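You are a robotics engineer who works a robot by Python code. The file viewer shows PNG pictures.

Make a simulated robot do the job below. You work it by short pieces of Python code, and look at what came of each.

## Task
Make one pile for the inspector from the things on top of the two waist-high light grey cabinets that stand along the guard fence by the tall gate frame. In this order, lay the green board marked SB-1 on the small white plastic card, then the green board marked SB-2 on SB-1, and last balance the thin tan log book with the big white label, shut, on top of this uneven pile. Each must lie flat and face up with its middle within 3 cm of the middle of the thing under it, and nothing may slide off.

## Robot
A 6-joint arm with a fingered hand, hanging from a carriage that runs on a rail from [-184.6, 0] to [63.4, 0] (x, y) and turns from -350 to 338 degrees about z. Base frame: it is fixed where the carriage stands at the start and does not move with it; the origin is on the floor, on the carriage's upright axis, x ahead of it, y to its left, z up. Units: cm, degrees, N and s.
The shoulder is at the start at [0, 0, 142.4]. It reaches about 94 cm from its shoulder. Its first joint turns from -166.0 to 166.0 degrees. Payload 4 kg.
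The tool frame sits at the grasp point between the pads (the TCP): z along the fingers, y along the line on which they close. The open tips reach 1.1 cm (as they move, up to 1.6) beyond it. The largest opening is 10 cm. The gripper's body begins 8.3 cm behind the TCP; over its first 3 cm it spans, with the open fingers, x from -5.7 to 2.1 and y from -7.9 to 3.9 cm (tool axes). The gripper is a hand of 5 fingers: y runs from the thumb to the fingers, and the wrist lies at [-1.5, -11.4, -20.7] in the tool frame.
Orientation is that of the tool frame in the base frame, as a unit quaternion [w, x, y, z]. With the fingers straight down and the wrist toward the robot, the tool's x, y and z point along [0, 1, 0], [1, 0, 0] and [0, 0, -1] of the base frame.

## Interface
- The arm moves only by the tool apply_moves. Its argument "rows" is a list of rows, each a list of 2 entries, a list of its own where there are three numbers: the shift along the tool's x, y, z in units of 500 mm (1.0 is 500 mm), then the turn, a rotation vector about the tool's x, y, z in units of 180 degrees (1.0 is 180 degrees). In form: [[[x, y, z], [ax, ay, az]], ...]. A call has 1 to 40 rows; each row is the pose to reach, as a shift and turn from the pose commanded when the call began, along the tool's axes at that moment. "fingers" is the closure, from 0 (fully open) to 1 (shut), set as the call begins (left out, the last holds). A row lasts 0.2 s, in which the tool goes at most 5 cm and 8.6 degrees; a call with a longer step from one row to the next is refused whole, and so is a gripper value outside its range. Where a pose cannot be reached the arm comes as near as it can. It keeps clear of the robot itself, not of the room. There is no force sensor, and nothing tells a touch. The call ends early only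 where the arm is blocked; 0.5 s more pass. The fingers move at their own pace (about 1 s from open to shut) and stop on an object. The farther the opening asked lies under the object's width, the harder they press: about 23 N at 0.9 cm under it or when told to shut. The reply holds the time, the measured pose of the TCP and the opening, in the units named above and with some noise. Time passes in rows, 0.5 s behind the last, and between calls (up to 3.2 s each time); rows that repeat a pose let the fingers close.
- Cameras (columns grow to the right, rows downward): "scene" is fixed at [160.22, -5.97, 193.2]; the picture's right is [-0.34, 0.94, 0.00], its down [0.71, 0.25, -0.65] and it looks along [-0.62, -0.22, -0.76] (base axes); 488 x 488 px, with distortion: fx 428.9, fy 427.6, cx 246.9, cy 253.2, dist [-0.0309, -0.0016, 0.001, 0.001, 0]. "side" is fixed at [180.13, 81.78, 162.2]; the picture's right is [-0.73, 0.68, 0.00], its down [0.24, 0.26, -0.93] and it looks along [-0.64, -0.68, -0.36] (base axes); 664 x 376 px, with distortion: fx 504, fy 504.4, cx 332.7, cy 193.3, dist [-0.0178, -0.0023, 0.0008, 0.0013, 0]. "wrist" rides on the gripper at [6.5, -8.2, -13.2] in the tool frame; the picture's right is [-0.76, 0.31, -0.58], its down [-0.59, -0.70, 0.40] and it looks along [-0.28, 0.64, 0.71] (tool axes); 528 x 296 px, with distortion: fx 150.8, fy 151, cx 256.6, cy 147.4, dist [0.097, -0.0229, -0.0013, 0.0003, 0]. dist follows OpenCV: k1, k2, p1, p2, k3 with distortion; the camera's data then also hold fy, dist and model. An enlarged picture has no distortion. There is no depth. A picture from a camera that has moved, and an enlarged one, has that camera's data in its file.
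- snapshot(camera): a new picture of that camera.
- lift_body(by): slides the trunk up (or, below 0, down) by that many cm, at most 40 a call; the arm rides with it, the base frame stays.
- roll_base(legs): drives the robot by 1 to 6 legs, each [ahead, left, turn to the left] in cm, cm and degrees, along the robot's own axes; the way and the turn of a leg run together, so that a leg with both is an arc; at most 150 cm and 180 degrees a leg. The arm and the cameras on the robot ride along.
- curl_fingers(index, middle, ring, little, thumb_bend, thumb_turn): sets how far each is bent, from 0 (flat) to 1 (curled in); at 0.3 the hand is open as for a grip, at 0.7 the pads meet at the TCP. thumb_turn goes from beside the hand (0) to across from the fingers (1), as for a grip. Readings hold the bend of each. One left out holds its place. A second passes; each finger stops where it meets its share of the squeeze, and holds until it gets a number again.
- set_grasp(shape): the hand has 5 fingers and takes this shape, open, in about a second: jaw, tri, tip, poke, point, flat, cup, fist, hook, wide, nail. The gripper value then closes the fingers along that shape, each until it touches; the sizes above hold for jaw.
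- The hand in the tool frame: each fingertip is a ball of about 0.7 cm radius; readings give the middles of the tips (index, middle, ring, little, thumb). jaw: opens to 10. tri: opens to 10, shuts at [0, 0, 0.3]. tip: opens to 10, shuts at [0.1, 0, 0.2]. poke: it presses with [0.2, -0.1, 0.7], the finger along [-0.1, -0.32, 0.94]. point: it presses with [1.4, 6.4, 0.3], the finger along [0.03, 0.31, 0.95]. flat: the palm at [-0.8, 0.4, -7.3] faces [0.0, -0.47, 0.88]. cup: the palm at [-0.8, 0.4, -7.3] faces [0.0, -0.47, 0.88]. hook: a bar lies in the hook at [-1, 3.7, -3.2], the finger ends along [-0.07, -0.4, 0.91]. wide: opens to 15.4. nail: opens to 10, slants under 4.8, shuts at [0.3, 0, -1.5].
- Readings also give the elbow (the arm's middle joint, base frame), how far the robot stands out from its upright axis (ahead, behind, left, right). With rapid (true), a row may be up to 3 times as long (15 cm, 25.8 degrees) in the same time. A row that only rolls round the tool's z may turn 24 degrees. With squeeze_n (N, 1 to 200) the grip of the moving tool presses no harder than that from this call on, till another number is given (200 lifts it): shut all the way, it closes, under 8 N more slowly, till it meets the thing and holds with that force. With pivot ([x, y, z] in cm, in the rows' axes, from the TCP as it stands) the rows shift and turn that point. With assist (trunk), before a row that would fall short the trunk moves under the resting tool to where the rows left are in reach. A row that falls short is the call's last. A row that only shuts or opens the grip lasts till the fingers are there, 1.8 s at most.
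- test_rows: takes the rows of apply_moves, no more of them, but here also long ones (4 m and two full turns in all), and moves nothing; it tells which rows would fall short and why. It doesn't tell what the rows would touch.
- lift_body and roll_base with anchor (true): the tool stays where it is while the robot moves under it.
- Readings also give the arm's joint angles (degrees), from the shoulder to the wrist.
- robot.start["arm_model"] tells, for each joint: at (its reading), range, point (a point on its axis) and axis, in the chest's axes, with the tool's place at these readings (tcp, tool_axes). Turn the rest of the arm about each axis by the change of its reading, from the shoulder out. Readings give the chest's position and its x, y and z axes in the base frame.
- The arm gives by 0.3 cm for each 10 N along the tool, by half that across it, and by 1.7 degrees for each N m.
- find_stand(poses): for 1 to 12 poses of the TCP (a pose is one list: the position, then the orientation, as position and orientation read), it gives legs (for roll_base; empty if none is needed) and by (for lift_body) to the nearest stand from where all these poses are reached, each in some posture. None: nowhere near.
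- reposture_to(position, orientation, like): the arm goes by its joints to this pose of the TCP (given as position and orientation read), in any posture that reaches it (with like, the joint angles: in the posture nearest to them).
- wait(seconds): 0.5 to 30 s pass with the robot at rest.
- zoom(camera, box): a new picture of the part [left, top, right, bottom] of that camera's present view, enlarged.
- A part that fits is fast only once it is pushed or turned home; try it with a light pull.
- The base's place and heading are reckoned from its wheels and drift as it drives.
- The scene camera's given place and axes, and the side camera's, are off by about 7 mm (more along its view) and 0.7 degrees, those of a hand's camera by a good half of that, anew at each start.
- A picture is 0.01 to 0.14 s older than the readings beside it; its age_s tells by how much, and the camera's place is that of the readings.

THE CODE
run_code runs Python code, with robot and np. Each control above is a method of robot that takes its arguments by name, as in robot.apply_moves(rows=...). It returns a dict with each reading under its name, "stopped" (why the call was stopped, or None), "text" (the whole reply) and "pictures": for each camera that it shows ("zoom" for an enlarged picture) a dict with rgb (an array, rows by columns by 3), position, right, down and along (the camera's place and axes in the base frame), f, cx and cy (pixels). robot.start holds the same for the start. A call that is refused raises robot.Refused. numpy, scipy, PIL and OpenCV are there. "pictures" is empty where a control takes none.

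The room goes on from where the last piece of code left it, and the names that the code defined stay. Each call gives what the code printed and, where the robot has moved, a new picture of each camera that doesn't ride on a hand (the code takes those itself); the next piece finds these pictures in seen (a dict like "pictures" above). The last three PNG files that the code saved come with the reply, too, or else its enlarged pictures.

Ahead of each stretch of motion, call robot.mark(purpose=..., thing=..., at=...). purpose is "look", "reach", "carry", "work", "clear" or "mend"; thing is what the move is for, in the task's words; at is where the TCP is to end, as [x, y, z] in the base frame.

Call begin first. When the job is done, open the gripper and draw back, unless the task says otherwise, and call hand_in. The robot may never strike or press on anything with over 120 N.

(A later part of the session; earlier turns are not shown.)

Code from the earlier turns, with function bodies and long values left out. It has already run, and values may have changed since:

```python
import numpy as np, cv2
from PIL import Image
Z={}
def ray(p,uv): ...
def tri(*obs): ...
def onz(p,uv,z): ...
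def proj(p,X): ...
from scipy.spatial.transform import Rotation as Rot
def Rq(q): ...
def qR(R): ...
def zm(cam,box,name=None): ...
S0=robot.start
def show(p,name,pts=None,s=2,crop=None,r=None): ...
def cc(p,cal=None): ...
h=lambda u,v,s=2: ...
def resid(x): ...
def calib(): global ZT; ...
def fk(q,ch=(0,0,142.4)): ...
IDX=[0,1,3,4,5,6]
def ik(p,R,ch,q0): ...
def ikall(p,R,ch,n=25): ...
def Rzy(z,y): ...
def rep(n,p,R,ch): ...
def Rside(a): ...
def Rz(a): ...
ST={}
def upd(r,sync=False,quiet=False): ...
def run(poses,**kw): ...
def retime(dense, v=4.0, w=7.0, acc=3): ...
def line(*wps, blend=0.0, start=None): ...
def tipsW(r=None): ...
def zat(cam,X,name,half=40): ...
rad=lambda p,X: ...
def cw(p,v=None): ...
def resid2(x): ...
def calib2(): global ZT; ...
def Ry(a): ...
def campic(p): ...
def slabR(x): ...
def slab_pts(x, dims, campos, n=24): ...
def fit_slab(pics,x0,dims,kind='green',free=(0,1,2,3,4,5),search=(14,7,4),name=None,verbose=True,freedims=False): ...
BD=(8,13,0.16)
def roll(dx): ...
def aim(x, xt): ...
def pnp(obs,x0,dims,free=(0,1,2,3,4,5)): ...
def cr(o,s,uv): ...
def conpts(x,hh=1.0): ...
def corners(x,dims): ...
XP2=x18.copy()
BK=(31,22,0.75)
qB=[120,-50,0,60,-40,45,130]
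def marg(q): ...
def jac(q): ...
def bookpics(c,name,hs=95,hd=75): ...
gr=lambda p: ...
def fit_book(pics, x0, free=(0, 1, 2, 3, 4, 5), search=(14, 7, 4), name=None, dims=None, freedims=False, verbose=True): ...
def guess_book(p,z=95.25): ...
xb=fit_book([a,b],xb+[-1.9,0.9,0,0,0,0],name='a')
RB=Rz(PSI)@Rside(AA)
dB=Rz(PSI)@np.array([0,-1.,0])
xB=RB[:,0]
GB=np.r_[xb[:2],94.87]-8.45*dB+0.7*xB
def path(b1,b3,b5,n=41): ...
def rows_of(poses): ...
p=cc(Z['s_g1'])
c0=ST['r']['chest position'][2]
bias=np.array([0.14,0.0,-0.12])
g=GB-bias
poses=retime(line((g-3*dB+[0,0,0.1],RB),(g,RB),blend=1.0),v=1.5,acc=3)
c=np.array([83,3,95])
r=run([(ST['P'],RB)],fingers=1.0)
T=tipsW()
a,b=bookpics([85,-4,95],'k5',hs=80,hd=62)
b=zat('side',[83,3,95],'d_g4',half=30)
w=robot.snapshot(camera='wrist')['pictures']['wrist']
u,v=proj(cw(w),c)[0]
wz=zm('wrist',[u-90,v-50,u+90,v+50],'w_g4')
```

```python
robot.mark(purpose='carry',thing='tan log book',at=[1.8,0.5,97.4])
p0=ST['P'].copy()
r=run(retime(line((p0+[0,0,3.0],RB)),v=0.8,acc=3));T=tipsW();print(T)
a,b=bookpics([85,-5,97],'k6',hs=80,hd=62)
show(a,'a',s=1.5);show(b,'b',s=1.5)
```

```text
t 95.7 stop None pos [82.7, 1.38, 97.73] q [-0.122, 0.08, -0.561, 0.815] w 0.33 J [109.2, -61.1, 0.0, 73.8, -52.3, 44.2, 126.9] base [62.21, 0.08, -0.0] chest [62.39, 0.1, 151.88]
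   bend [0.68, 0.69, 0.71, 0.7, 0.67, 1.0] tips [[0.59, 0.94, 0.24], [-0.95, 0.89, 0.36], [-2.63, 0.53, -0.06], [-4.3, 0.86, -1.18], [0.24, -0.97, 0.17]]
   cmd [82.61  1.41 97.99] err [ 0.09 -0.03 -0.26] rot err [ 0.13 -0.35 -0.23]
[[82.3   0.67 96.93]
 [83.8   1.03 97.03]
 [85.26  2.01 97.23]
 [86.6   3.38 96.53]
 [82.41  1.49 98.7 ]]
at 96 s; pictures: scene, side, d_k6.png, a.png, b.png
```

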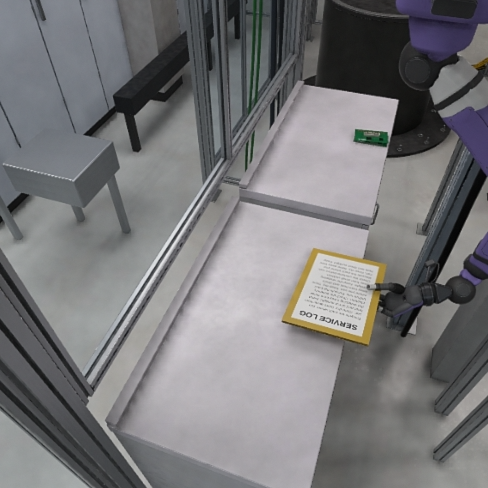

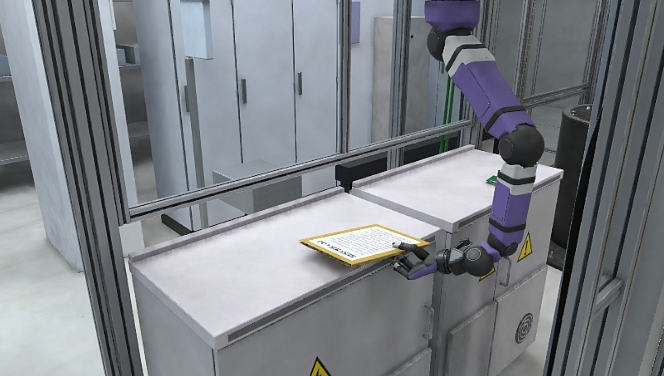

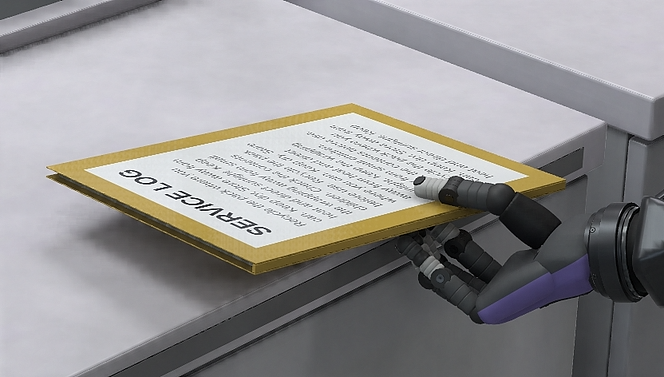

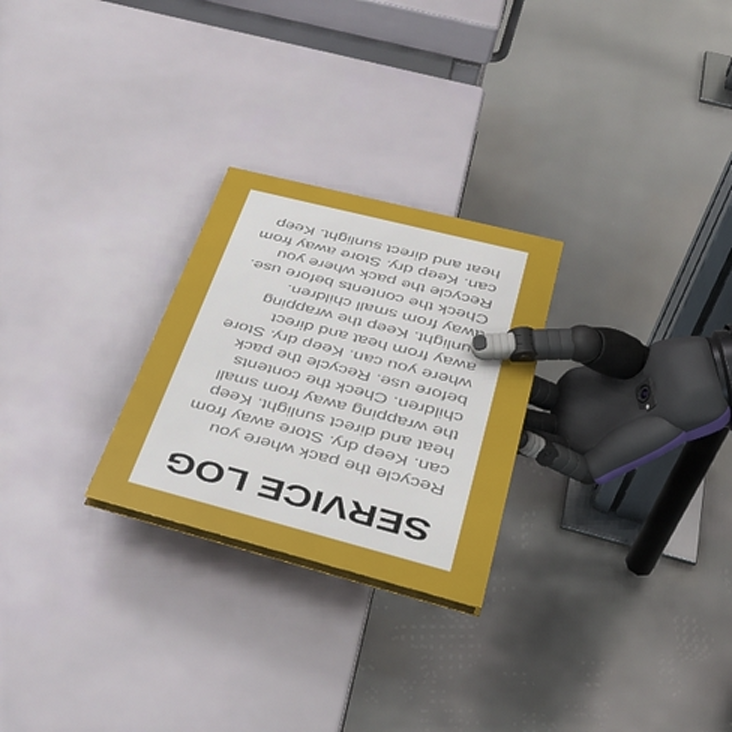

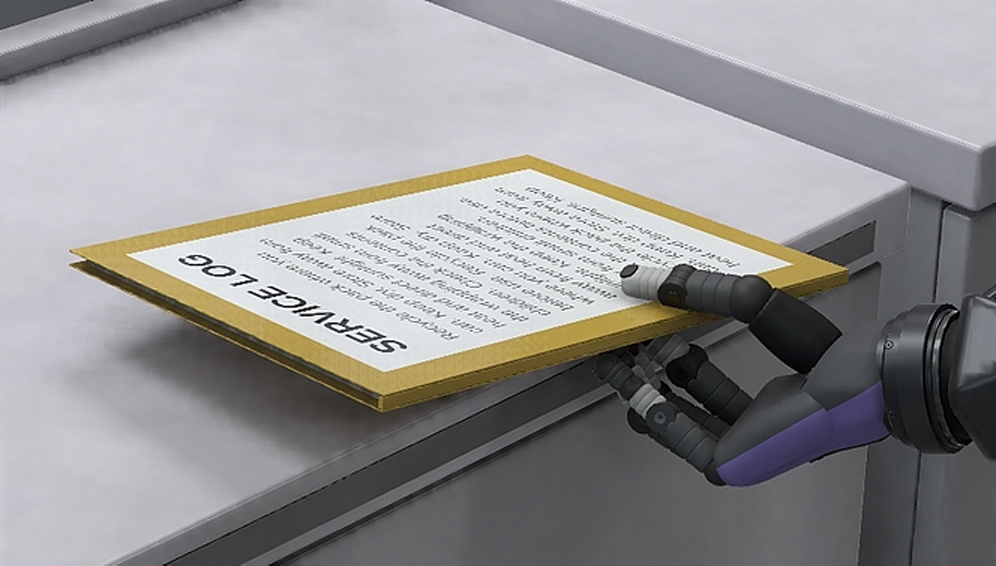

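```python
ob=[(Z['s_k6'],i,h(*uv,1.5)) for i,uv in enumerate([(229,167),(564,241),(481,608),(85,497)])]+[(Z['d_k6'],i,h(*uv,1.5)) for i,uv in enumerate([(529,154),(848,268),(383,395),(69,250)])]
xk=pnp(ob,xb,np.array(BK))
a,b=bookpics([85,-5,97],'k7',hs=80,hd=62)
xk=fit_book([a,b],xk,name='a');print(corners(xk,np.array(BK)))
n=slabR(xk)[:,2];print('normal',n,'down-slope along d',np.degrees(np.arcsin(n@dB)),'down-slope along tool x',np.degrees(np.arcsin(n@xB)))
b=zat('side',[83,3,97],'d_g5',half=30);show(b,'b',proj(cc(b),T))
```

```text
pnp [85.91 -6.43 98.03  3.62 -7.43 -2.06] res [ 0.4 -0.5 -0.4  0.5  0.   0.3  0.6 -0.6 -0.8  0.1 -0.1 -0.2 -0.5 -0.3  0.8  0.5]
book [85.84 -6.48 98.    3.51 -7.63 -2.07] label [27.44 18.18] n 227 med 0.05
[[ 70.09 -16.77  95.25]
 [ 70.88   5.17  96.7 ]
 [101.59   3.8  100.74]
 [100.8  -18.13  99.29]]
normal [-0.13 -0.06  0.99] down-slope along d 1.096877396133225 down-slope along tool x 8.319971948233226
at 96 s; pictures: a.png, d_g5.png, b.png
```

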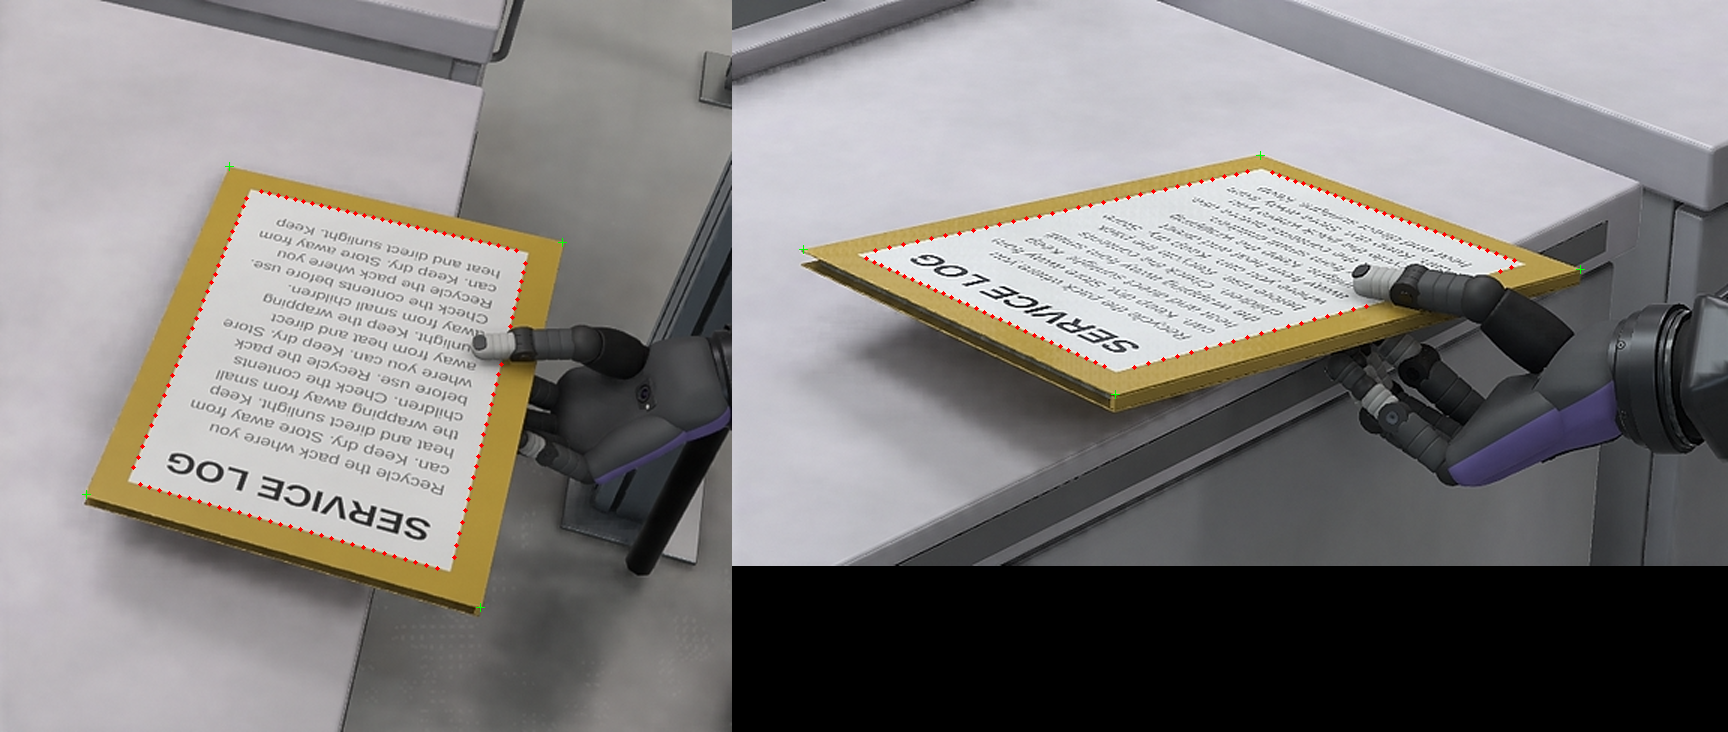

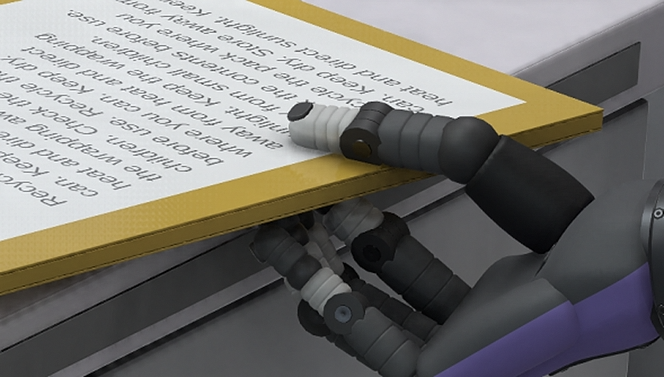

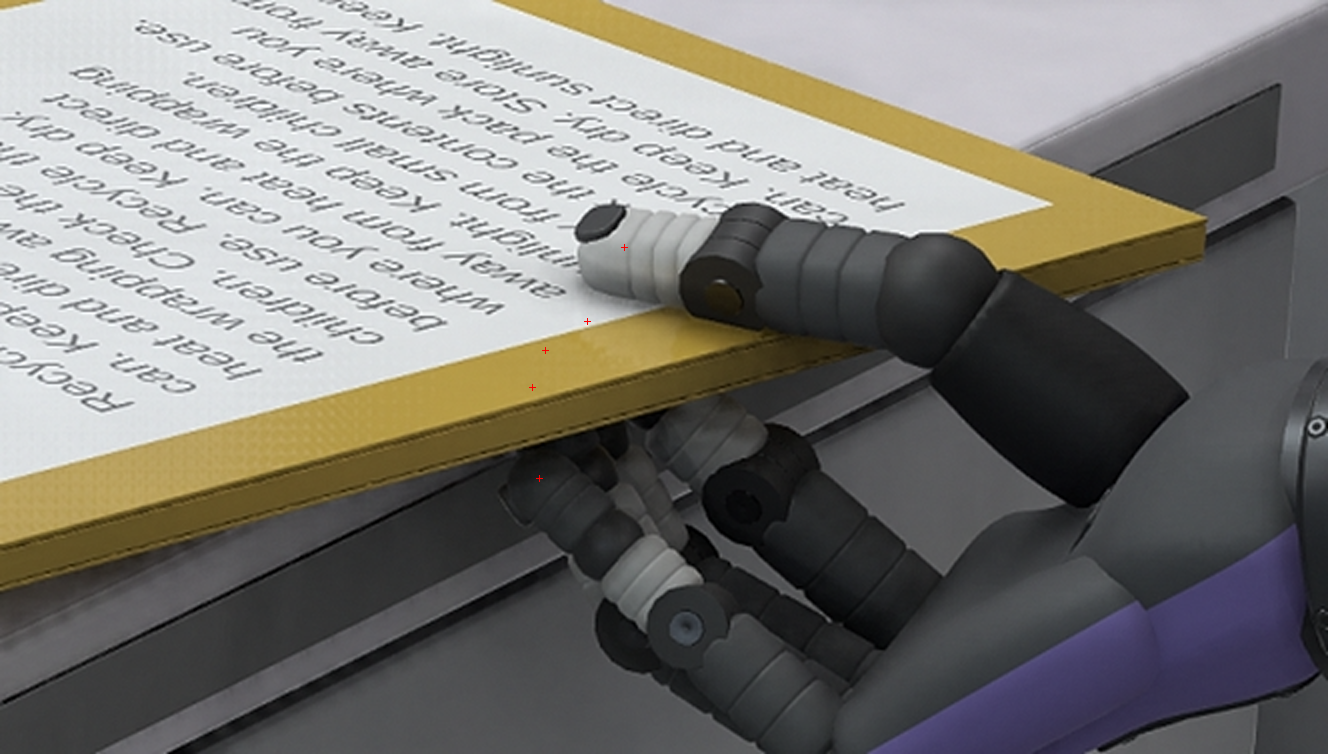

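```python
def level(x):
    n=slabR(x)[:,2];ax=np.cross(n,[0,0,1]);return Rot.from_rotvec(ax/np.linalg.norm(ax)*np.arccos(n[2])).as_matrix()
dR=level(xk);R1=dR@ST['R'];p1=ST['P']+[0,0,0.6]
poses=retime(line((p1,R1)),v=0.8,w=2.5,acc=2)
print(robot.test_rows(rows=rows_of(poses))['text'])
r=run(poses);T=tipsW()
def remeasure(x0,name,hs=80,hd=62):
    a,b=bookpics(x0[:3],name,hs=hs,hd=hd)
    x=fit_book([a,b],x0,search=(30,16,8,4),name='a');n=slabR(x)[:,2];d=ST['R'][:,2]*[1,1,0];d/=np.linalg.norm(d)
    print('   corner z',corners(x,np.array(BK))[:,2],'droop',np.degrees(np.arcsin(n@d)).round(2),'roll',np.degrees(np.arcsin(n@np.cross([0,0,-1],d))).round(2),'in tool',ST['R'].T@(x[:3]-ST['P']))
    return x
xk2=remeasure(np.r_[xk[:2],98.8,0,-2,-2],'k8')
```

```text
every row is in reach
fingertips at the last pose, as now bent (base frame): [[82.2, 0.6, 97.7], [83.7, 1.0, 97.5], [85.2, 2.0, 97.5], [86.3, 3.4, 96.5], [82.5, 1.6, 99.3]]
t 97.0 stop None pos [82.68, 1.45, 98.34] q [-0.083, 0.138, -0.544, 0.824] w 0.33 J [109.9, -61.2, 0.0, 73.2, -52.8, 46.5, 118.1] base [62.21, 0.08, -0.0] chest [62.4, 0.1, 151.88]
   bend [0.68, 0.69, 0.71, 0.7, 0.67, 1.0] tips [[0.59, 0.94, 0.24], [-0.95, 0.89, 0.36], [-2.77, 0.64, -0.02], [-4.3, 0.86, -1.18], [0.24, -0.97, 0.17]]
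   cmd [82.61  1.41 98.59] err [ 0.07  0.04 -0.25] rot err [ 0.26 -0.39 -0.12]
book [85.95 -6.45 98.75 -0.37  1.44 -2.08] label [27.44 18.18] n 232 med 0.07
   corner z [99.22 99.06 98.28 98.44] droop 0.16 roll -1.48 in tool [-0.88  2.92  7.97]
at 97 s; pictures: scene, side, s_k8.png, d_k8.png, a.png
```

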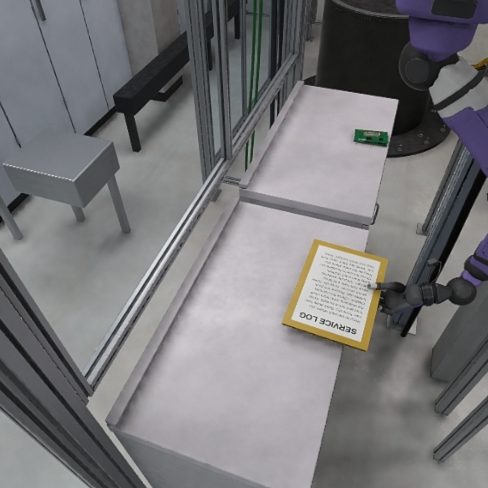

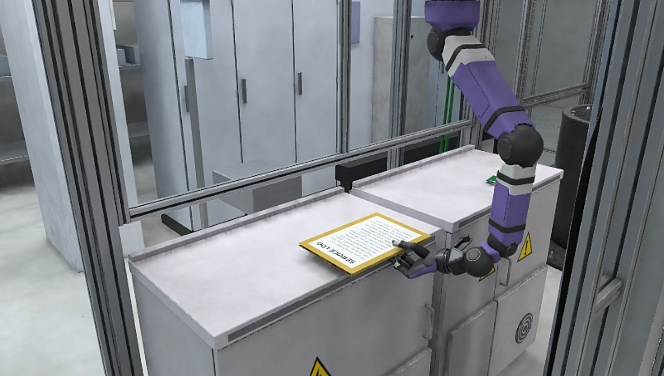

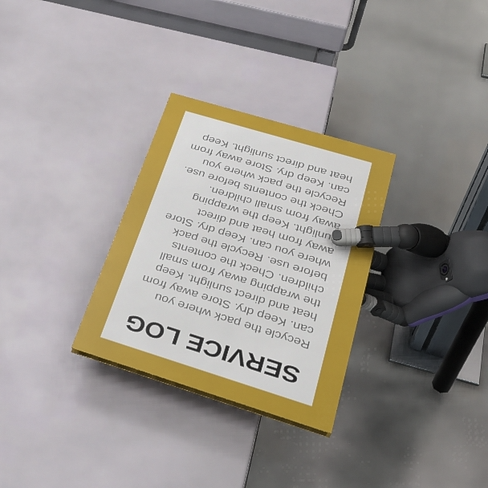

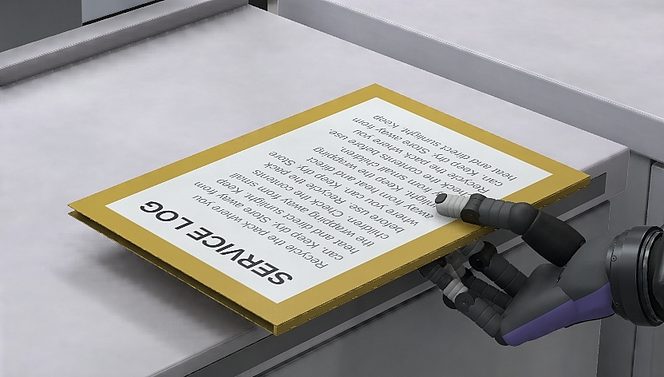

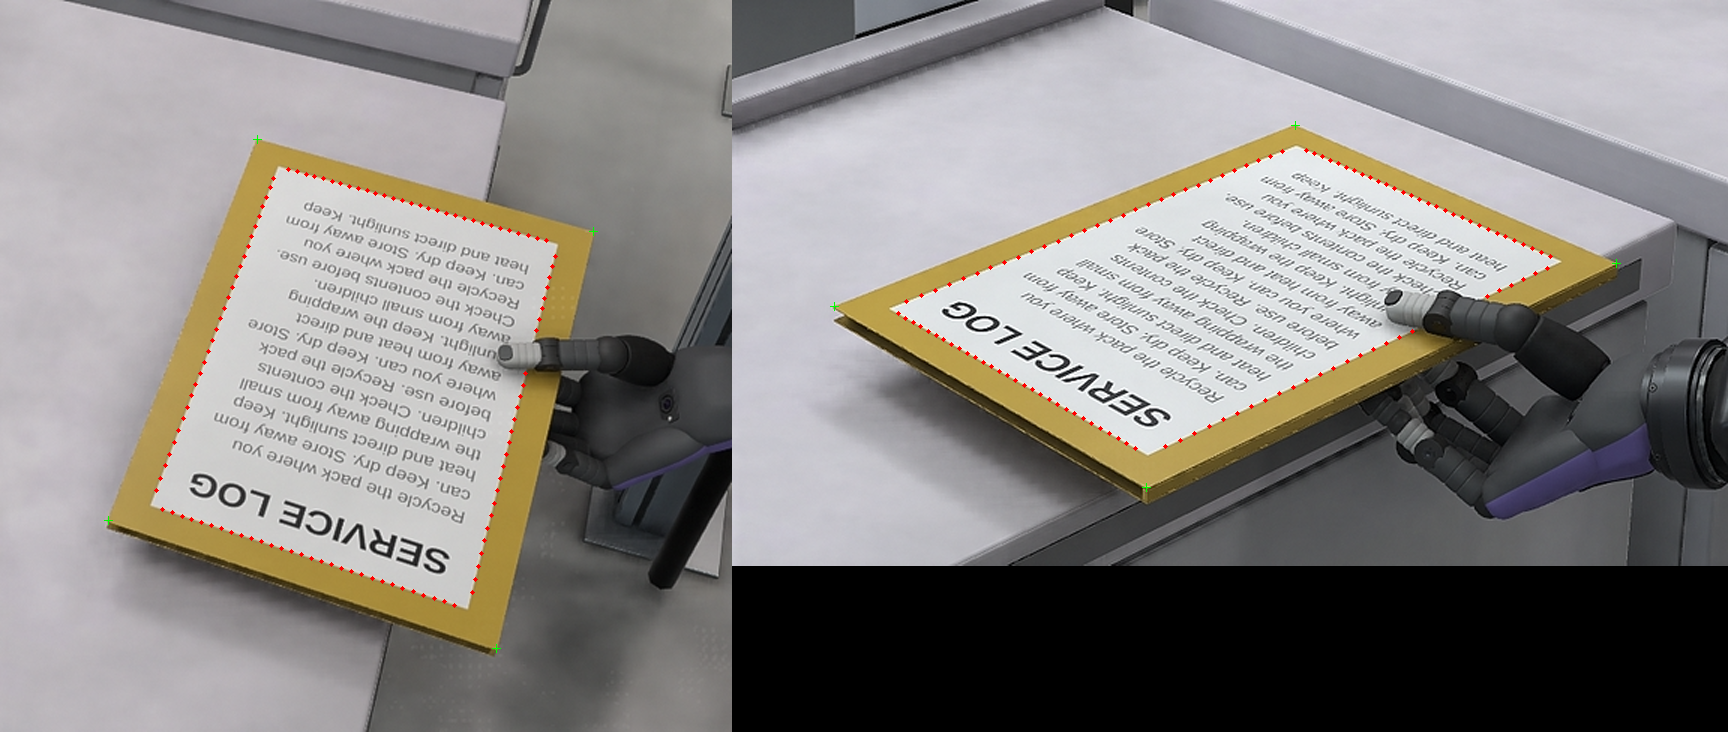

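```python
def rel_aim(x,xt,P_,R_):
    dR=slabR(xt)@slabR(x).T;return np.array(xt[:3])+dR@(P_-x[:3]),dR@R_
ch=np.array(ST['r']['chest position']);qn=np.array(ST['r']['joint angles'])
for zc in (157,158.5):
  print('chest',zc)
  for yaw in (-2,-7,-11):
    g,Rg=rel_aim(xk2,np.array([3.8,-7.7,97.72,0,0,yaw]),ST['P'],ST['R']);d=Rg[:,2]*[1,1,0];d/=np.linalg.norm(d);out=[]
    for dx in (10,13,16,19,22):
        c_=np.array([g[0]-dx,0,zc]);ms=[]
        for p in (g+[0,0,6],g,g-5.2*d,g-6.5*d+[0,0,3]):
            q,e=ik(p,Rg,c_,qn);ms.append(int(marg(q)) if e<0.05 else -99)
        out.append(f'dx{dx}:{ms}')
    print(' ',yaw,g,' '.join(out))
  for yaw in (-2,-15,-30):
    for dx,y in ((20,-10),(26,-10),(26,-13),(32,-10),(20,-6),(26,-6)):
        _,Rg=rel_aim(xk2,np.array([0,0,0,0,0,yaw]),ST['P'],ST['R']);c_=np.array([0,0,zc])
        q,e=ik(np.array([dx,y,105.0]),Rg,c_,qn);pts=fk(q,c_)[2]
        if e<0.05 and pts[3][1]<19: print('   travel yaw',yaw,dx,y,q[IDX].round(0),'elbow',pts[3].round(0),'w4',pts[4].round(0),'w5',pts[5].round(0))
```

```text
chest 157
  -2 [ 0.45  0.15 97.53] dx10:[2, 12, 12, 6] dx13:[2, 14, 14, 7] dx16:[3, 15, 16, 8] dx19:[4, 17, -99, 10] dx22:[5, 16, -99, 14]
  -7 [ 1.14  0.41 97.53] dx10:[2, 12, 12, 6] dx13:[2, 14, 14, 7] dx16:[3, 15, 19, 9] dx19:[4, 18, -99, 13] dx22:[5, -99, -99, -99]
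  -11 [ 1.71  0.58 97.53] dx10:[1, 12, 13, 6] dx13:[2, 14, 16, 8] dx16:[3, 16, -99, 10] dx19:[4, 16, -99, -99] dx22:[5, -99, -99, -99]
   travel yaw -15 26 -13 [144. -61.  76. -64.  28. 108.] elbow [ 25.  18. 136.] w4 [ 23.  17. 111.] w5 [ 26.  11. 108.]
   travel yaw -15 32 -10 [145. -59.  58. -73.  32.  91.] elbow [ 24.  17. 135.] w4 [ 28.  20. 110.] w5 [ 32.  14. 108.]
   travel yaw -30 26 -10 [146. -60.  61. -69.  44.  99.] elbow [ 25.  17. 135.] w4 [ 28.  19. 110.] w5 [ 32.  13. 108.]
   travel yaw -30 26 -13 [151. -61.  64. -68.  39.  99.] elbow [ 27.  15. 136.] w4 [ 29.  16. 110.] w5 [ 32.  10. 108.]
   travel yaw -30 26 -6 [141. -59.  55. -71.  51.  95.] elbow [ 23.  19. 135.] w4 [ 27.  22. 110.] w5 [ 32.  17. 108.]
chest 158.5
  -2 [ 0.45  0.15 97.53] dx10:[4, 16, 16, 9] dx13:[5, 17, 18, 10] dx16:[6, 19, -99, 12] dx19:[7, 20, -99, 16] dx22:[8, -99, -99, -99]
  -7 [ 1.14  0.41 97.53] dx10:[4, 16, 16, 9] dx13:[5, 17, 22, 11] dx16:[6, 20, -99, 14] dx19:[7, -99, -99, -99] dx22:[8, -99, -99, -99]
  -11 [ 1.71  0.58 97.53] dx10:[4, 16, 17, 9] dx13:[4, 18, -99, 12] dx16:[5, 22, -99, -99] dx19:[7, -99, -99, -99] dx22:[9, -99, -99, -99]
   travel yaw -2 32 -10 [140. -58.  66. -70.  21.  98.] elbow [ 22.  19. 135.] w4 [ 22.  19. 110.] w5 [ 27.  13. 108.]
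   travel yaw -15 26 -13 [143. -59.  71. -65.  29. 106.] elbow [ 24.  18. 136.] w4 [ 23.  17. 111.] w5 [ 26.  11. 108.]
   travel yaw -15 32 -10 [145. -55.  51. -75.  33.  87.] elbow [ 23.  16. 134.] w4 [ 28.  20. 110.] w5 [ 32.  14. 108.]
   travel yaw -30 26 -10 [146. -56.  54. -72.  46.  94.] elbow [ 24.  16. 135.] w4 [ 28.  19. 110.] w5 [ 32.  13. 108.]
   travel yaw -30 26 -13 [151. -57.  57. -71.  41.  96.] elbow [ 25.  14. 135.] w4 [ 29.  16. 110.] w5 [ 32.  10. 108.]
   travel yaw -30 26 -6 [140. -53.  43. -79.  53.  86.] elbow [ 21.  17. 133.] w4 [ 27.  22. 109.] w5 [ 32.  17. 108.]
at 97 s; pictures: none, as the robot has not moved
```

```python
def lift(by):
    r=upd(robot.lift_body(by=by));ST['P']=ST['P']+[0,0,by]
    if r['stopped']: print(r['text'])
    return r
def swing(ang,ch,dR=np.eye(3),dp=np.zeros(3),n=120):
    P_,R_=ST['P'].copy(),ST['R'];c=np.r_[ch[:2],0];rv=Rot.from_matrix(dR).as_rotvec()
    return [(c+Rz(ang*f)@(P_-c)+f*np.array(dp),Rz(ang*f)@Rot.from_rotvec(rv*f).as_matrix()@R_) for f in np.linspace(0,1,n)]
r=lift(9.6)
ch=np.array(r['chest position'])
poses=retime(swing(-43,ch,level(xk2)),v=2.5,w=4.0,acc=4)
print(len(poses),robot.test_rows(rows=rows_of(poses))['text'])
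r=run(poses);print(r['elbow'],r['stands out']);print(fk(np.array(r['joint angles']),ch)[2])
c=np.r_[ch[:2],0];xe=np.r_[c+Rz(-43)@(xk2[:3]+[0,0,9.6]-c),0,0,xk2[5]-43]
xk3=remeasure(xe,'k9',hs=95,hd=70)
```

```text
t 98.8 stop None pos [82.76, 1.44, 107.88] q [-0.082, 0.137, -0.543, 0.824] w 0.32 J [109.9, -61.5, 0.0, 73.9, -52.5, 46.2, 118.6] base [62.21, 0.08, -0.0] chest [62.31, 0.04, 161.23]
   bend [0.69, 0.69, 0.7, 0.7, 0.67, 1.0] tips [[0.59, 0.94, 0.24], [-0.96, 0.76, 0.41], [-2.76, 0.64, 0.03], [-4.3, 0.86, -1.18], [0.08, -0.95, 0.24]]
14 every row is in reach
fingertips at the last pose, as now bent (base frame): [[77.3, -13.0, 107.2], [78.7, -13.7, 107.1], [80.5, -14.2, 107.0], [82.2, -13.9, 106.2], [78.3, -12.6, 108.9]]
t 102.1 stop None pos [78.12, -12.74, 107.77] q [0.217, -0.079, -0.557, 0.798] w 0.32 J [152.4, -61.9, 0.0, 74.5, -52.1, 45.9, 120.3] base [62.21, 0.08, -0.0] chest [62.31, 0.05, 161.22]
   bend [0.69, 0.69, 0.7, 0.7, 0.67, 1.0] tips [[0.59, 0.94, 0.24], [-0.97, 0.8, 0.35], [-2.66, 0.72, 0.11], [-4.3, 0.86, -1.18], [0.08, -0.95, 0.24]]
   cmd [ 78.08 -12.8  108.19] err [ 0.04  0.06 -0.42] rot err [ 0.34 -0.38  0.11]
[89.55, 14.3, 140.58] [35.4, 9.7, 21.5, 15.3]
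[[ 62.31   0.04 171.51]
 [ 62.31   0.04 161.23]
 [ 71.02   4.59 155.98]
 [ 89.76  14.39 140.44]
 [ 88.17  13.56 115.25]
 [ 90.1    7.61 110.56]
 [ 86.95   1.62 108.73]]
book [ 75.19 -20.75 108.4    0.98   1.11 -45.43] label [27.44 18.18] n 233 med 0.15
   corner z [108.82 108.78 107.98 108.02] droop 0.46 roll -1.41 in tool [-0.87  2.88  7.9 ]
at 102 s; pictures: scene, side, s_k9.png, d_k9.png, a.png
```

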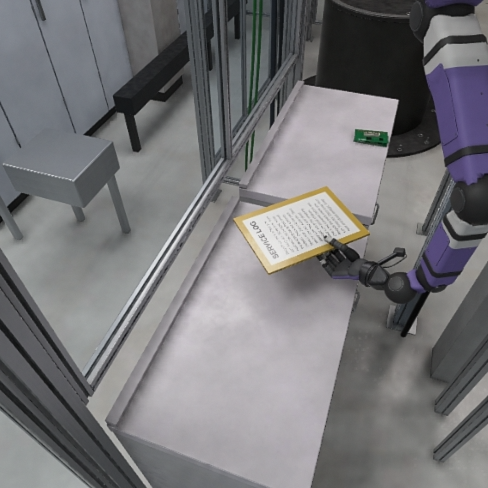

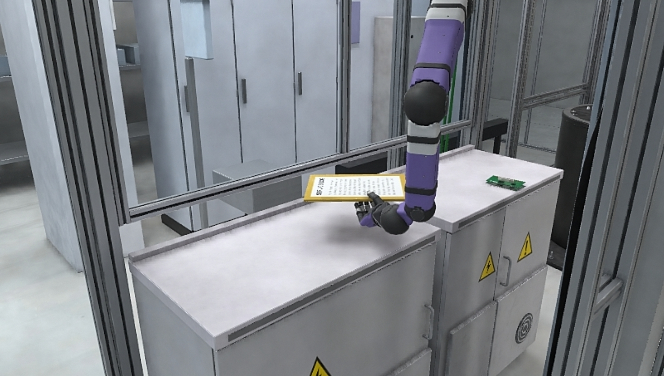

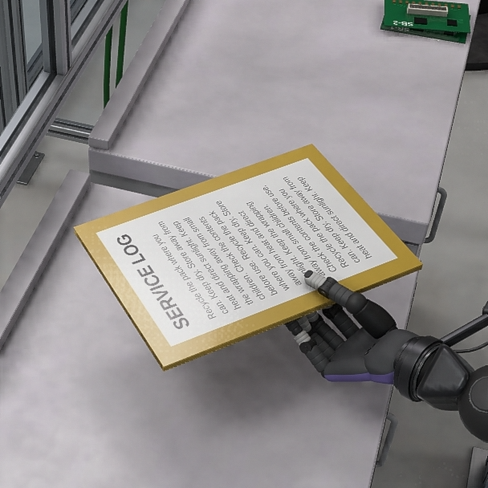

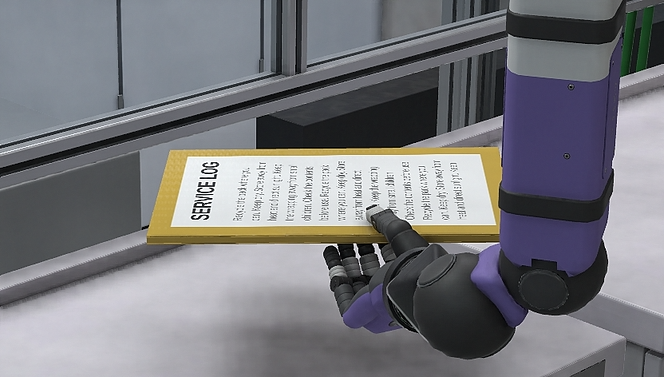

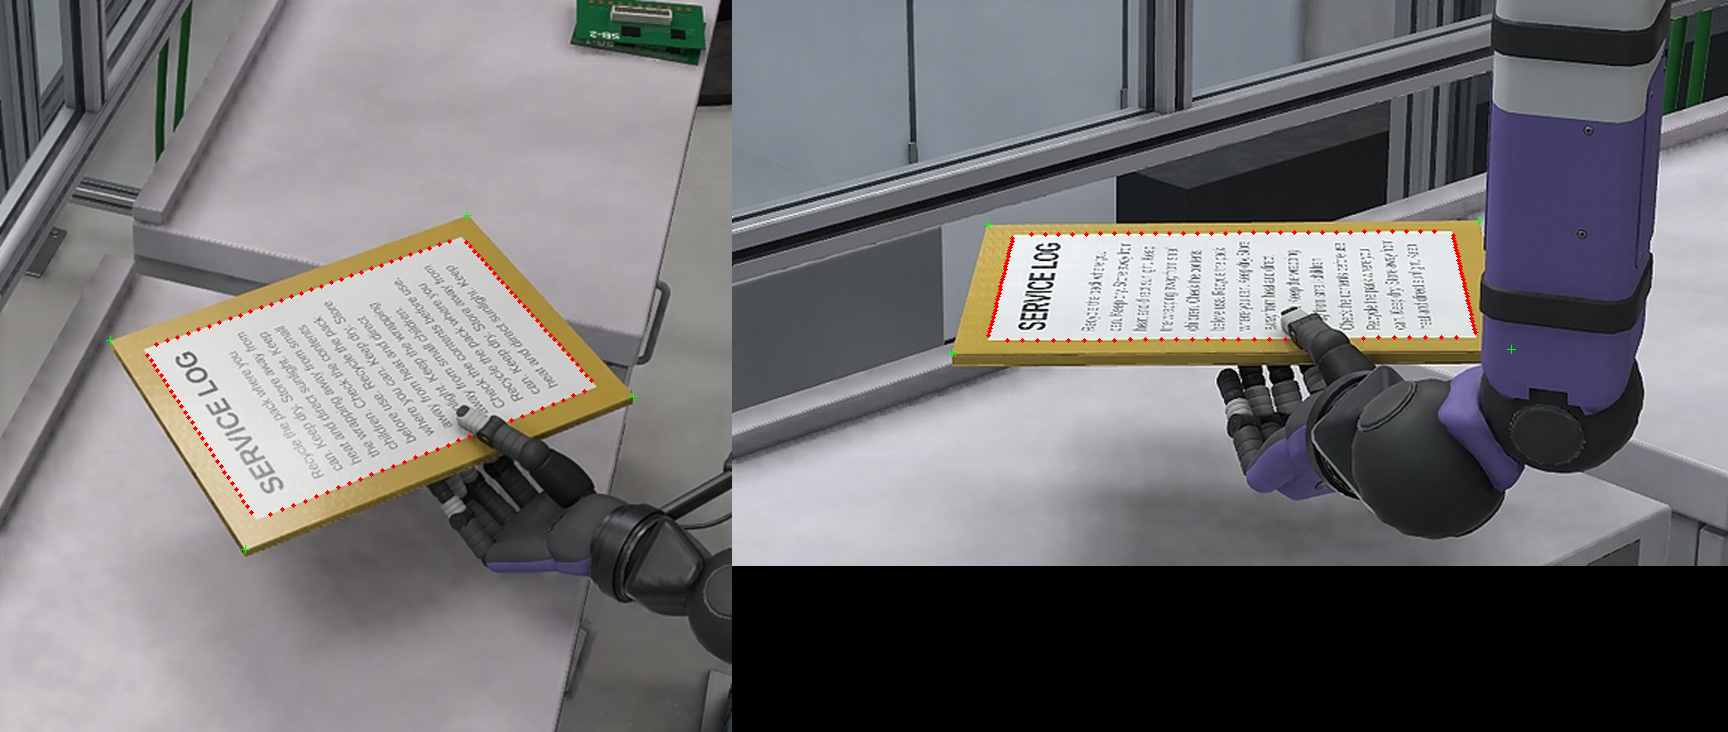

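```python
c=np.array([4.3,-8.8,96]);b=zat('side',c,'d_p2',half=36);a=zat('scene',c,'s_p2',half=36)
show(b,'b',proj(cc(b),np.r_[corners(XP2,BD),conpts(XP2)[:4]]),s=4,crop=(170,110,500,260));show(a,'c',proj(cc(a),np.r_[corners(XP2,BD),conpts(XP2)[:4]]),s=4,crop=(110,180,380,330))
sc0=dict(S0['pictures']['scene'],cam='scene');sd0=dict(S0['pictures']['side'],cam='side')
L=np.array([[x_,y_,z_] for x_,y_ in ((14.5,24.8),(21.8,24.8)) for z_ in range(0,170,10)],float)
ia=cv2.resize(sc0['rgb'],None,fx=2,fy=2,interpolation=cv2.INTER_CUBIC);ib=cv2.resize(sd0['rgb'],None,fx=2.6,fy=2.6,interpolation=cv2.INTER_CUBIC)
for im,p,s_ in ((ia,sc0,2),(ib,sd0,2.6)):
    for i,uv in enumerate(proj(cc(p),L)): cv2.circle(im,tuple(np.round((uv+.5)*s_-.5).astype(int)),2,(255,0,0) if i<17 else (0,255,0),-1)
Image.fromarray(np.hstack([ia[:976,700:],ib[:976,1350:]])).save('a.png')
```

```text
at 102 s; pictures: b.png, c.png, a.png
```

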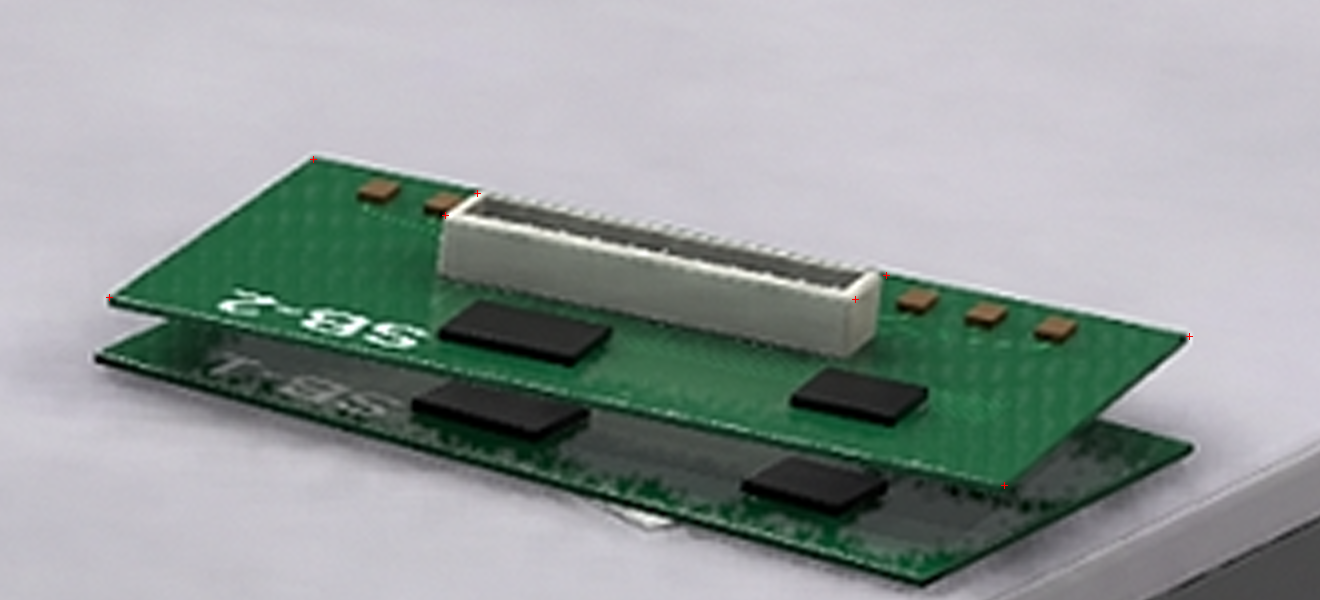

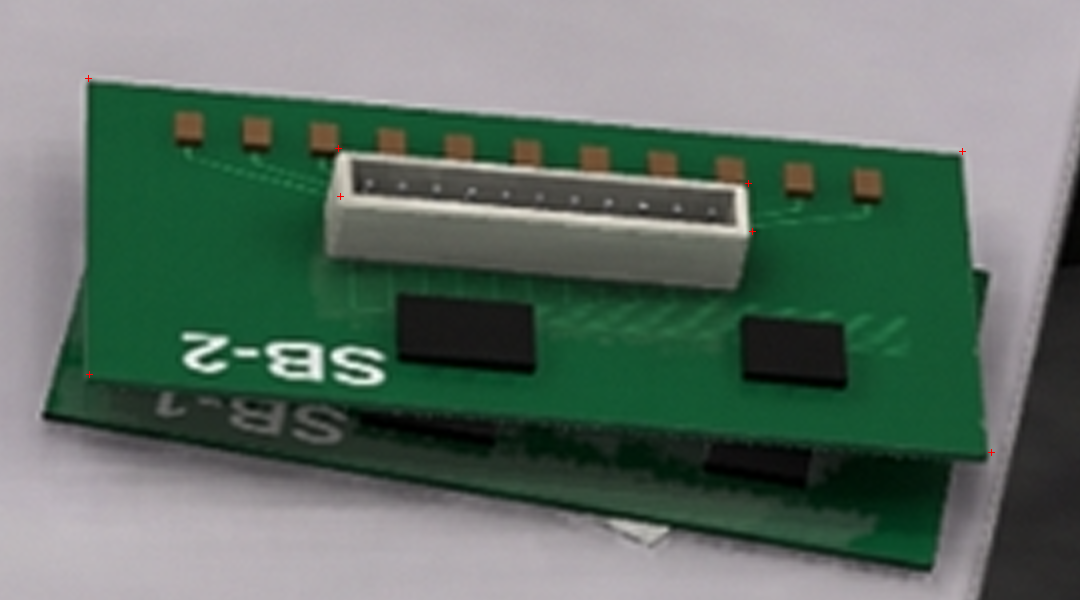

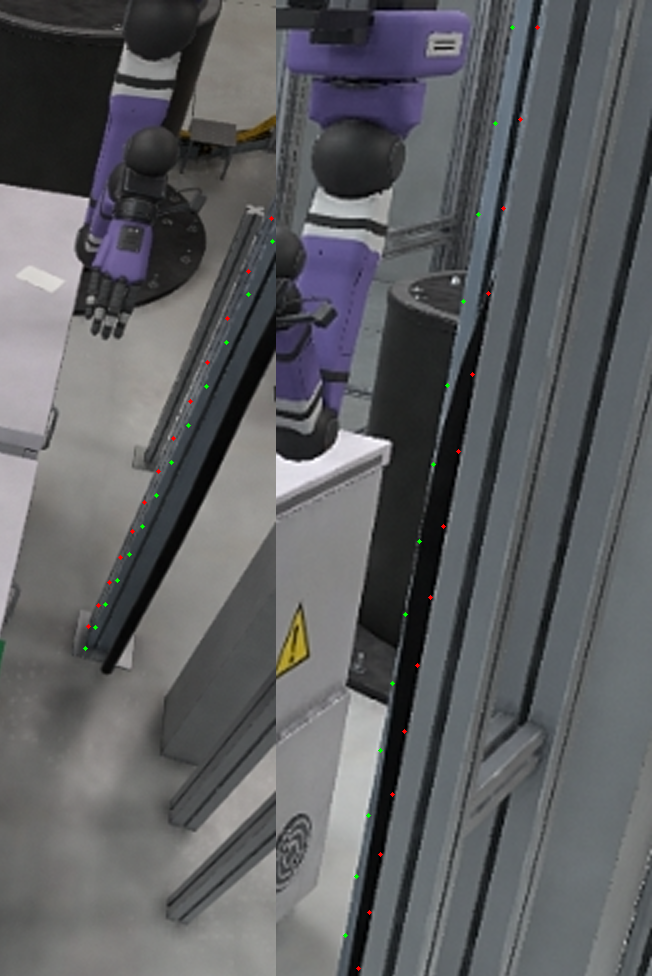

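```python
r=roll(-19.0-ST['r']['chest position'][0]);print(r['elbow'],r['stands out'])
xe=xk3.copy();xe[0]+=r['chest position'][0]-62.31
xk4=remeasure(xe,'k10',hs=60,hd=48)
ch=np.array(r['chest position']);qn=np.array(r['joint angles'])
for yaw in (-5,-8):
  g,Rg=rel_aim(xk4,np.array([3.8,-7.7,97.72,0,0,yaw]),ST['P'],ST['R']);d=Rg[:,2]*[1,1,0];d/=np.linalg.norm(d)
  for zc in (152.5,153.5,154.5,155.5):
    c_=np.r_[ch[:2],zc];ms=[]
    for p in (g+[0,0,ch[2]-zc+2.5],g+[0,0,2.5],g,g-5.2*d,g-6.5*d+[0,0,2]):
        q,e=ik(p,Rg,ch if len(ms)==0 else c_,qB);ms.append(int(marg(q)) if e<0.05 else -99)
    print(yaw,zc,g,ms)
```

```text
t 106.5 stop None pos [-3.1, -12.67, 107.91] q [0.217, -0.079, -0.557, 0.798] w 0.28 J [152.4, -61.9, 0.0, 74.5, -52.1, 45.9, 120.3] base [-18.71, -0.01, 0.2] chest [-18.91, 0.01, 161.39]
   bend [0.69, 0.69, 0.7, 0.7, 0.67, 1.0] tips [[0.59, 0.94, 0.24], [-0.97, 0.8, 0.35], [-2.76, 0.66, 0.0], [-4.3, 0.86, -1.18], [0.09, -0.98, 0.28]]
[8.42, 14.05, 140.41] [35.4, 9.6, 21.5, 15.3]
book [ -5.9  -20.61 108.35   1.19   1.5  -45.11] label [27.44 18.18] n 226 med 0.4
   corner z [108.91 108.83 107.79 107.88] droop 0.5 roll -1.85 in tool [-0.92  2.85  7.72]
-5 152.5 [ 0.89  0.05 97.47] [3, 3, 7, 8, 3]
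-5 153.5 [ 0.89  0.05 97.47] [4, 4, 10, 11, 6]
-5 154.5 [ 0.89  0.05 97.47] [6, 6, 12, 14, 8]
-5 155.5 [ 0.89  0.05 97.47] [8, 8, 14, 11, 11]
-8 152.5 [ 1.3   0.2  97.47] [3, 3, 8, 9, 4]
-8 153.5 [ 1.3   0.2  97.47] [5, 5, 10, 12, 7]
-8 154.5 [ 1.3   0.2  97.47] [7, 7, 12, -99, 10]
-8 155.5 [ 1.3   0.2  97.47] [9, 9, 15, -99, 12]
at 106 s; pictures: scene, side, s_k10.png, d_k10.png, a.png
```

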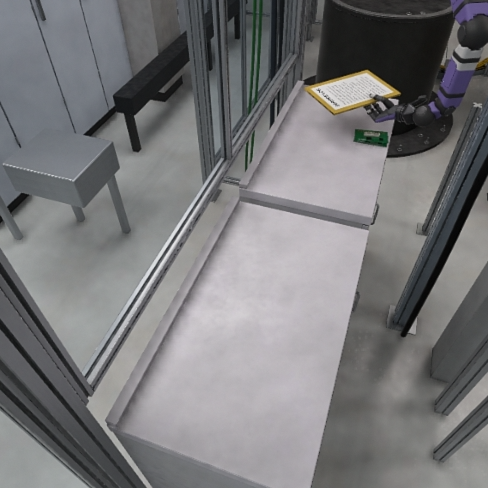

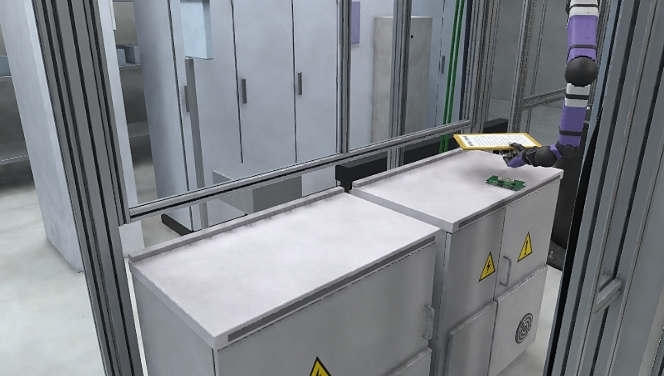

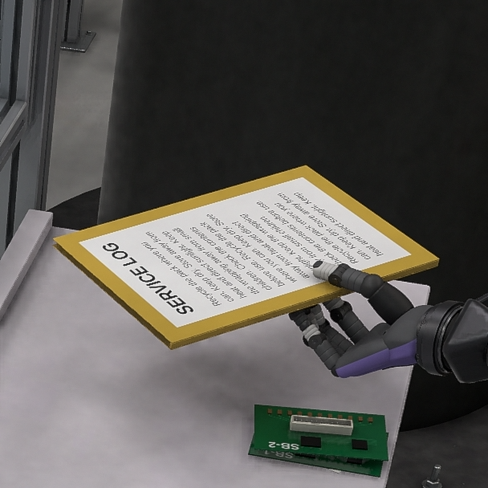

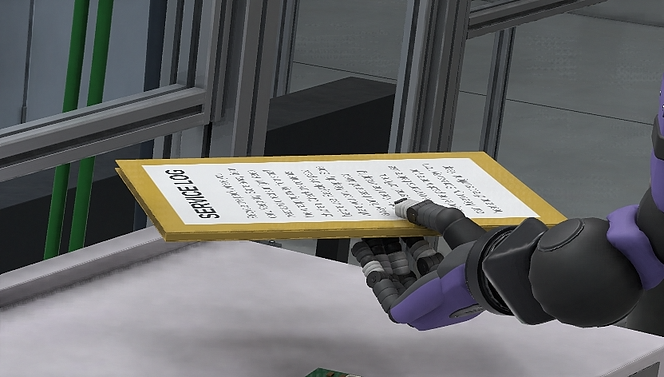

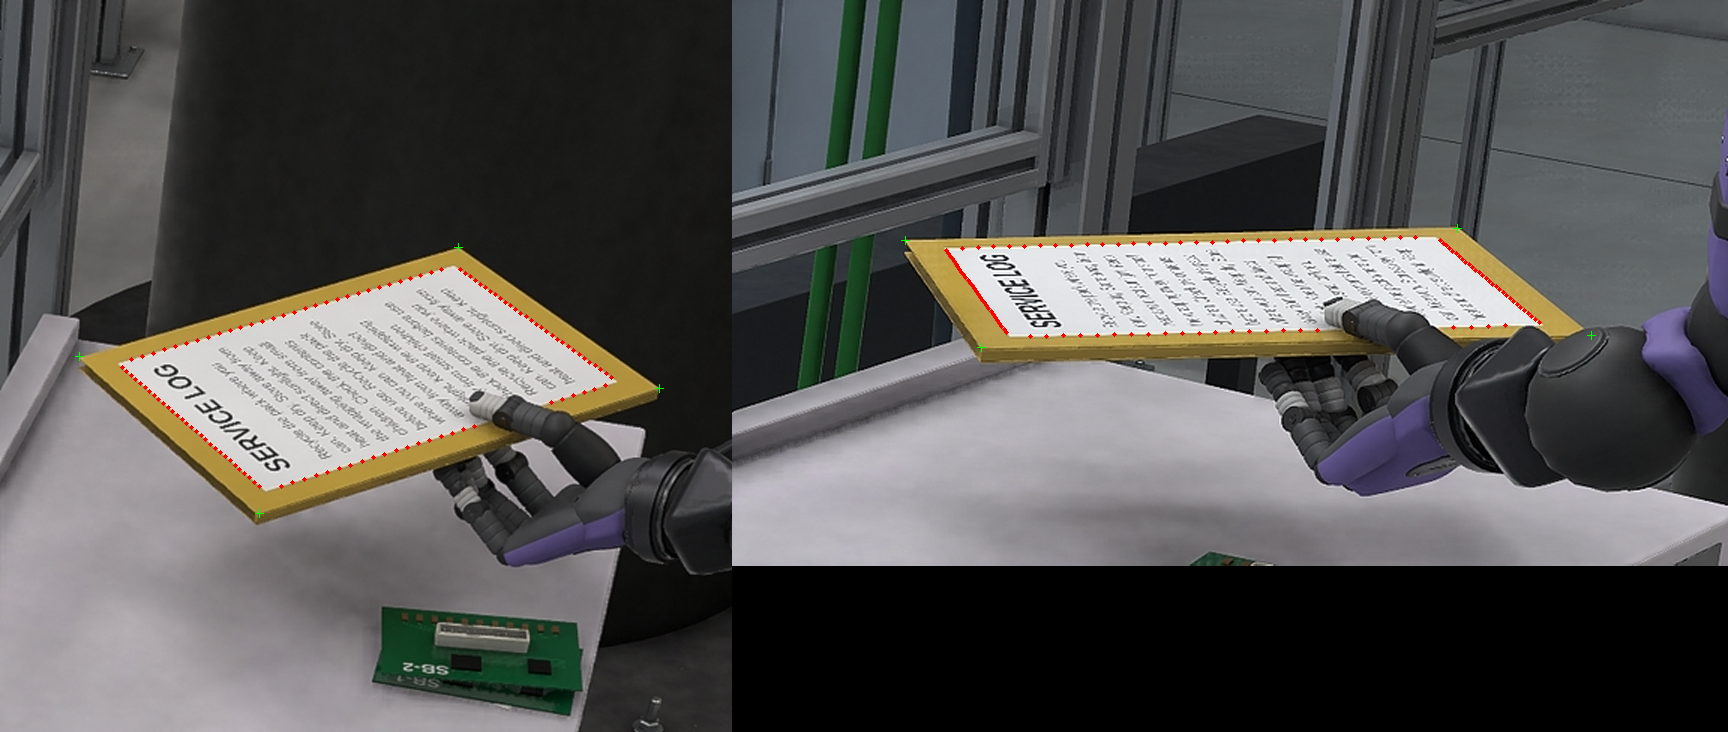

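```python
XH=np.array([3.8,-7.7,97.72+7.9+2.4,0,0,-7.])
g,Rg=rel_aim(xk4,XH,ST['P'],ST['R'])
ang=XH[5]-xk4[5];c=np.r_[ch[:2],0]
dp=g-(c+Rz(ang)@(ST['P']-c));dR=Rz(-ang)@Rg@ST['R'].T;print(g,dp)
robot.mark(purpose='carry',thing='tan log book',at=[round(g[0],1),round(g[1],1),97.5])
dense=swing(ang,ch,dR,dp);q=qn
for p,R in dense[::17]:
    q,e=ik(p,R,ch,q);pts=fk(q,ch)[2];print(q[IDX].round(0),round(e,2),'post dist',np.linalg.norm(pts[3:6,:2]-[14.5,24.8],axis=1).round(1))
poses=retime(dense,v=2.5,w=4.0,acc=4)
tt=robot.test_rows(rows=rows_of(poses))['text'];print(len(poses),tt)
if tt.startswith('every'):
    r=run(poses);print(tipsW())
    xk5=remeasure(XH,'k11',hs=56,hd=44)
```

```text
[  1.17   0.15 107.77] [-0.24  0.48 -0.42]
[152. -62.  75. -52.  46. 120.] 0.0 post dist [12.  13.7 18.2]
[147. -62.  75. -52.  46. 120.] 0.0 post dist [10.9 12.7 16. ]
[141. -62.  74. -52.  46. 120.] 0.0 post dist [10.8 12.6 14.3]
[136. -62.  74. -52.  47. 121.] 0.0 post dist [11.8 13.4 13.2]
[130. -61.  74. -53.  47. 121.] 0.0 post dist [13.7 14.9 12.9]
[124. -61.  73. -53.  47. 121.] 0.0 post dist [16.1 17.  13.4]
[119. -61.  73. -53.  47. 121.] 0.0 post dist [18.7 19.4 14.7]
[113. -61.  73. -53.  47. 121.] 0.0 post dist [21.6 22.  16.6]
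13 every row is in reach
fingertips at the last pose, as now bent (base frame): [[0.6, -0.5, 106.9], [2.2, -0.2, 106.9], [3.9, 0.5, 106.8], [5.1, 1.9, 106.0], [1.2, 0.4, 108.5]]
t 109.4 stop None pos [0.98, 0.23, 107.59] q [-0.064, 0.094, -0.548, 0.829] w 0.27 J [113.2, -60.6, 0.0, 71.9, -53.4, 47.6, 120.6] base [-18.74, -0.01, 0.2] chest [-18.96, 0.01, 161.39]
   bend [0.69, 0.69, 0.71, 0.7, 0.67, 1.0] tips [[0.59, 0.94, 0.24], [-1.12, 0.77, 0.38], [-2.59, 0.58, 0.03], [-4.3, 0.86, -1.18], [0.09, -0.98, 0.28]]
   cmd [  1.17   0.15 107.77] err [-0.19  0.08 -0.18] rot err [ 0.05 -0.03  0.14]
[[  0.46  -0.48 106.87]
 [  2.16  -0.18 106.93]
 [  3.51   0.52 106.85]
 [  4.9    1.85 105.98]
 [  0.95   0.34 108.61]]
book [  3.86  -7.82 108.13  -0.28  -0.29  -6.77] label [27.44 18.18] n 223 med 0.28
   corner z [108.09 108.   108.17 108.26] droop -0.34 roll 0.22 in tool [-0.94  2.8   7.89]
at 109 s; pictures: scene, side, s_k11.png, d_k11.png, a.png
```

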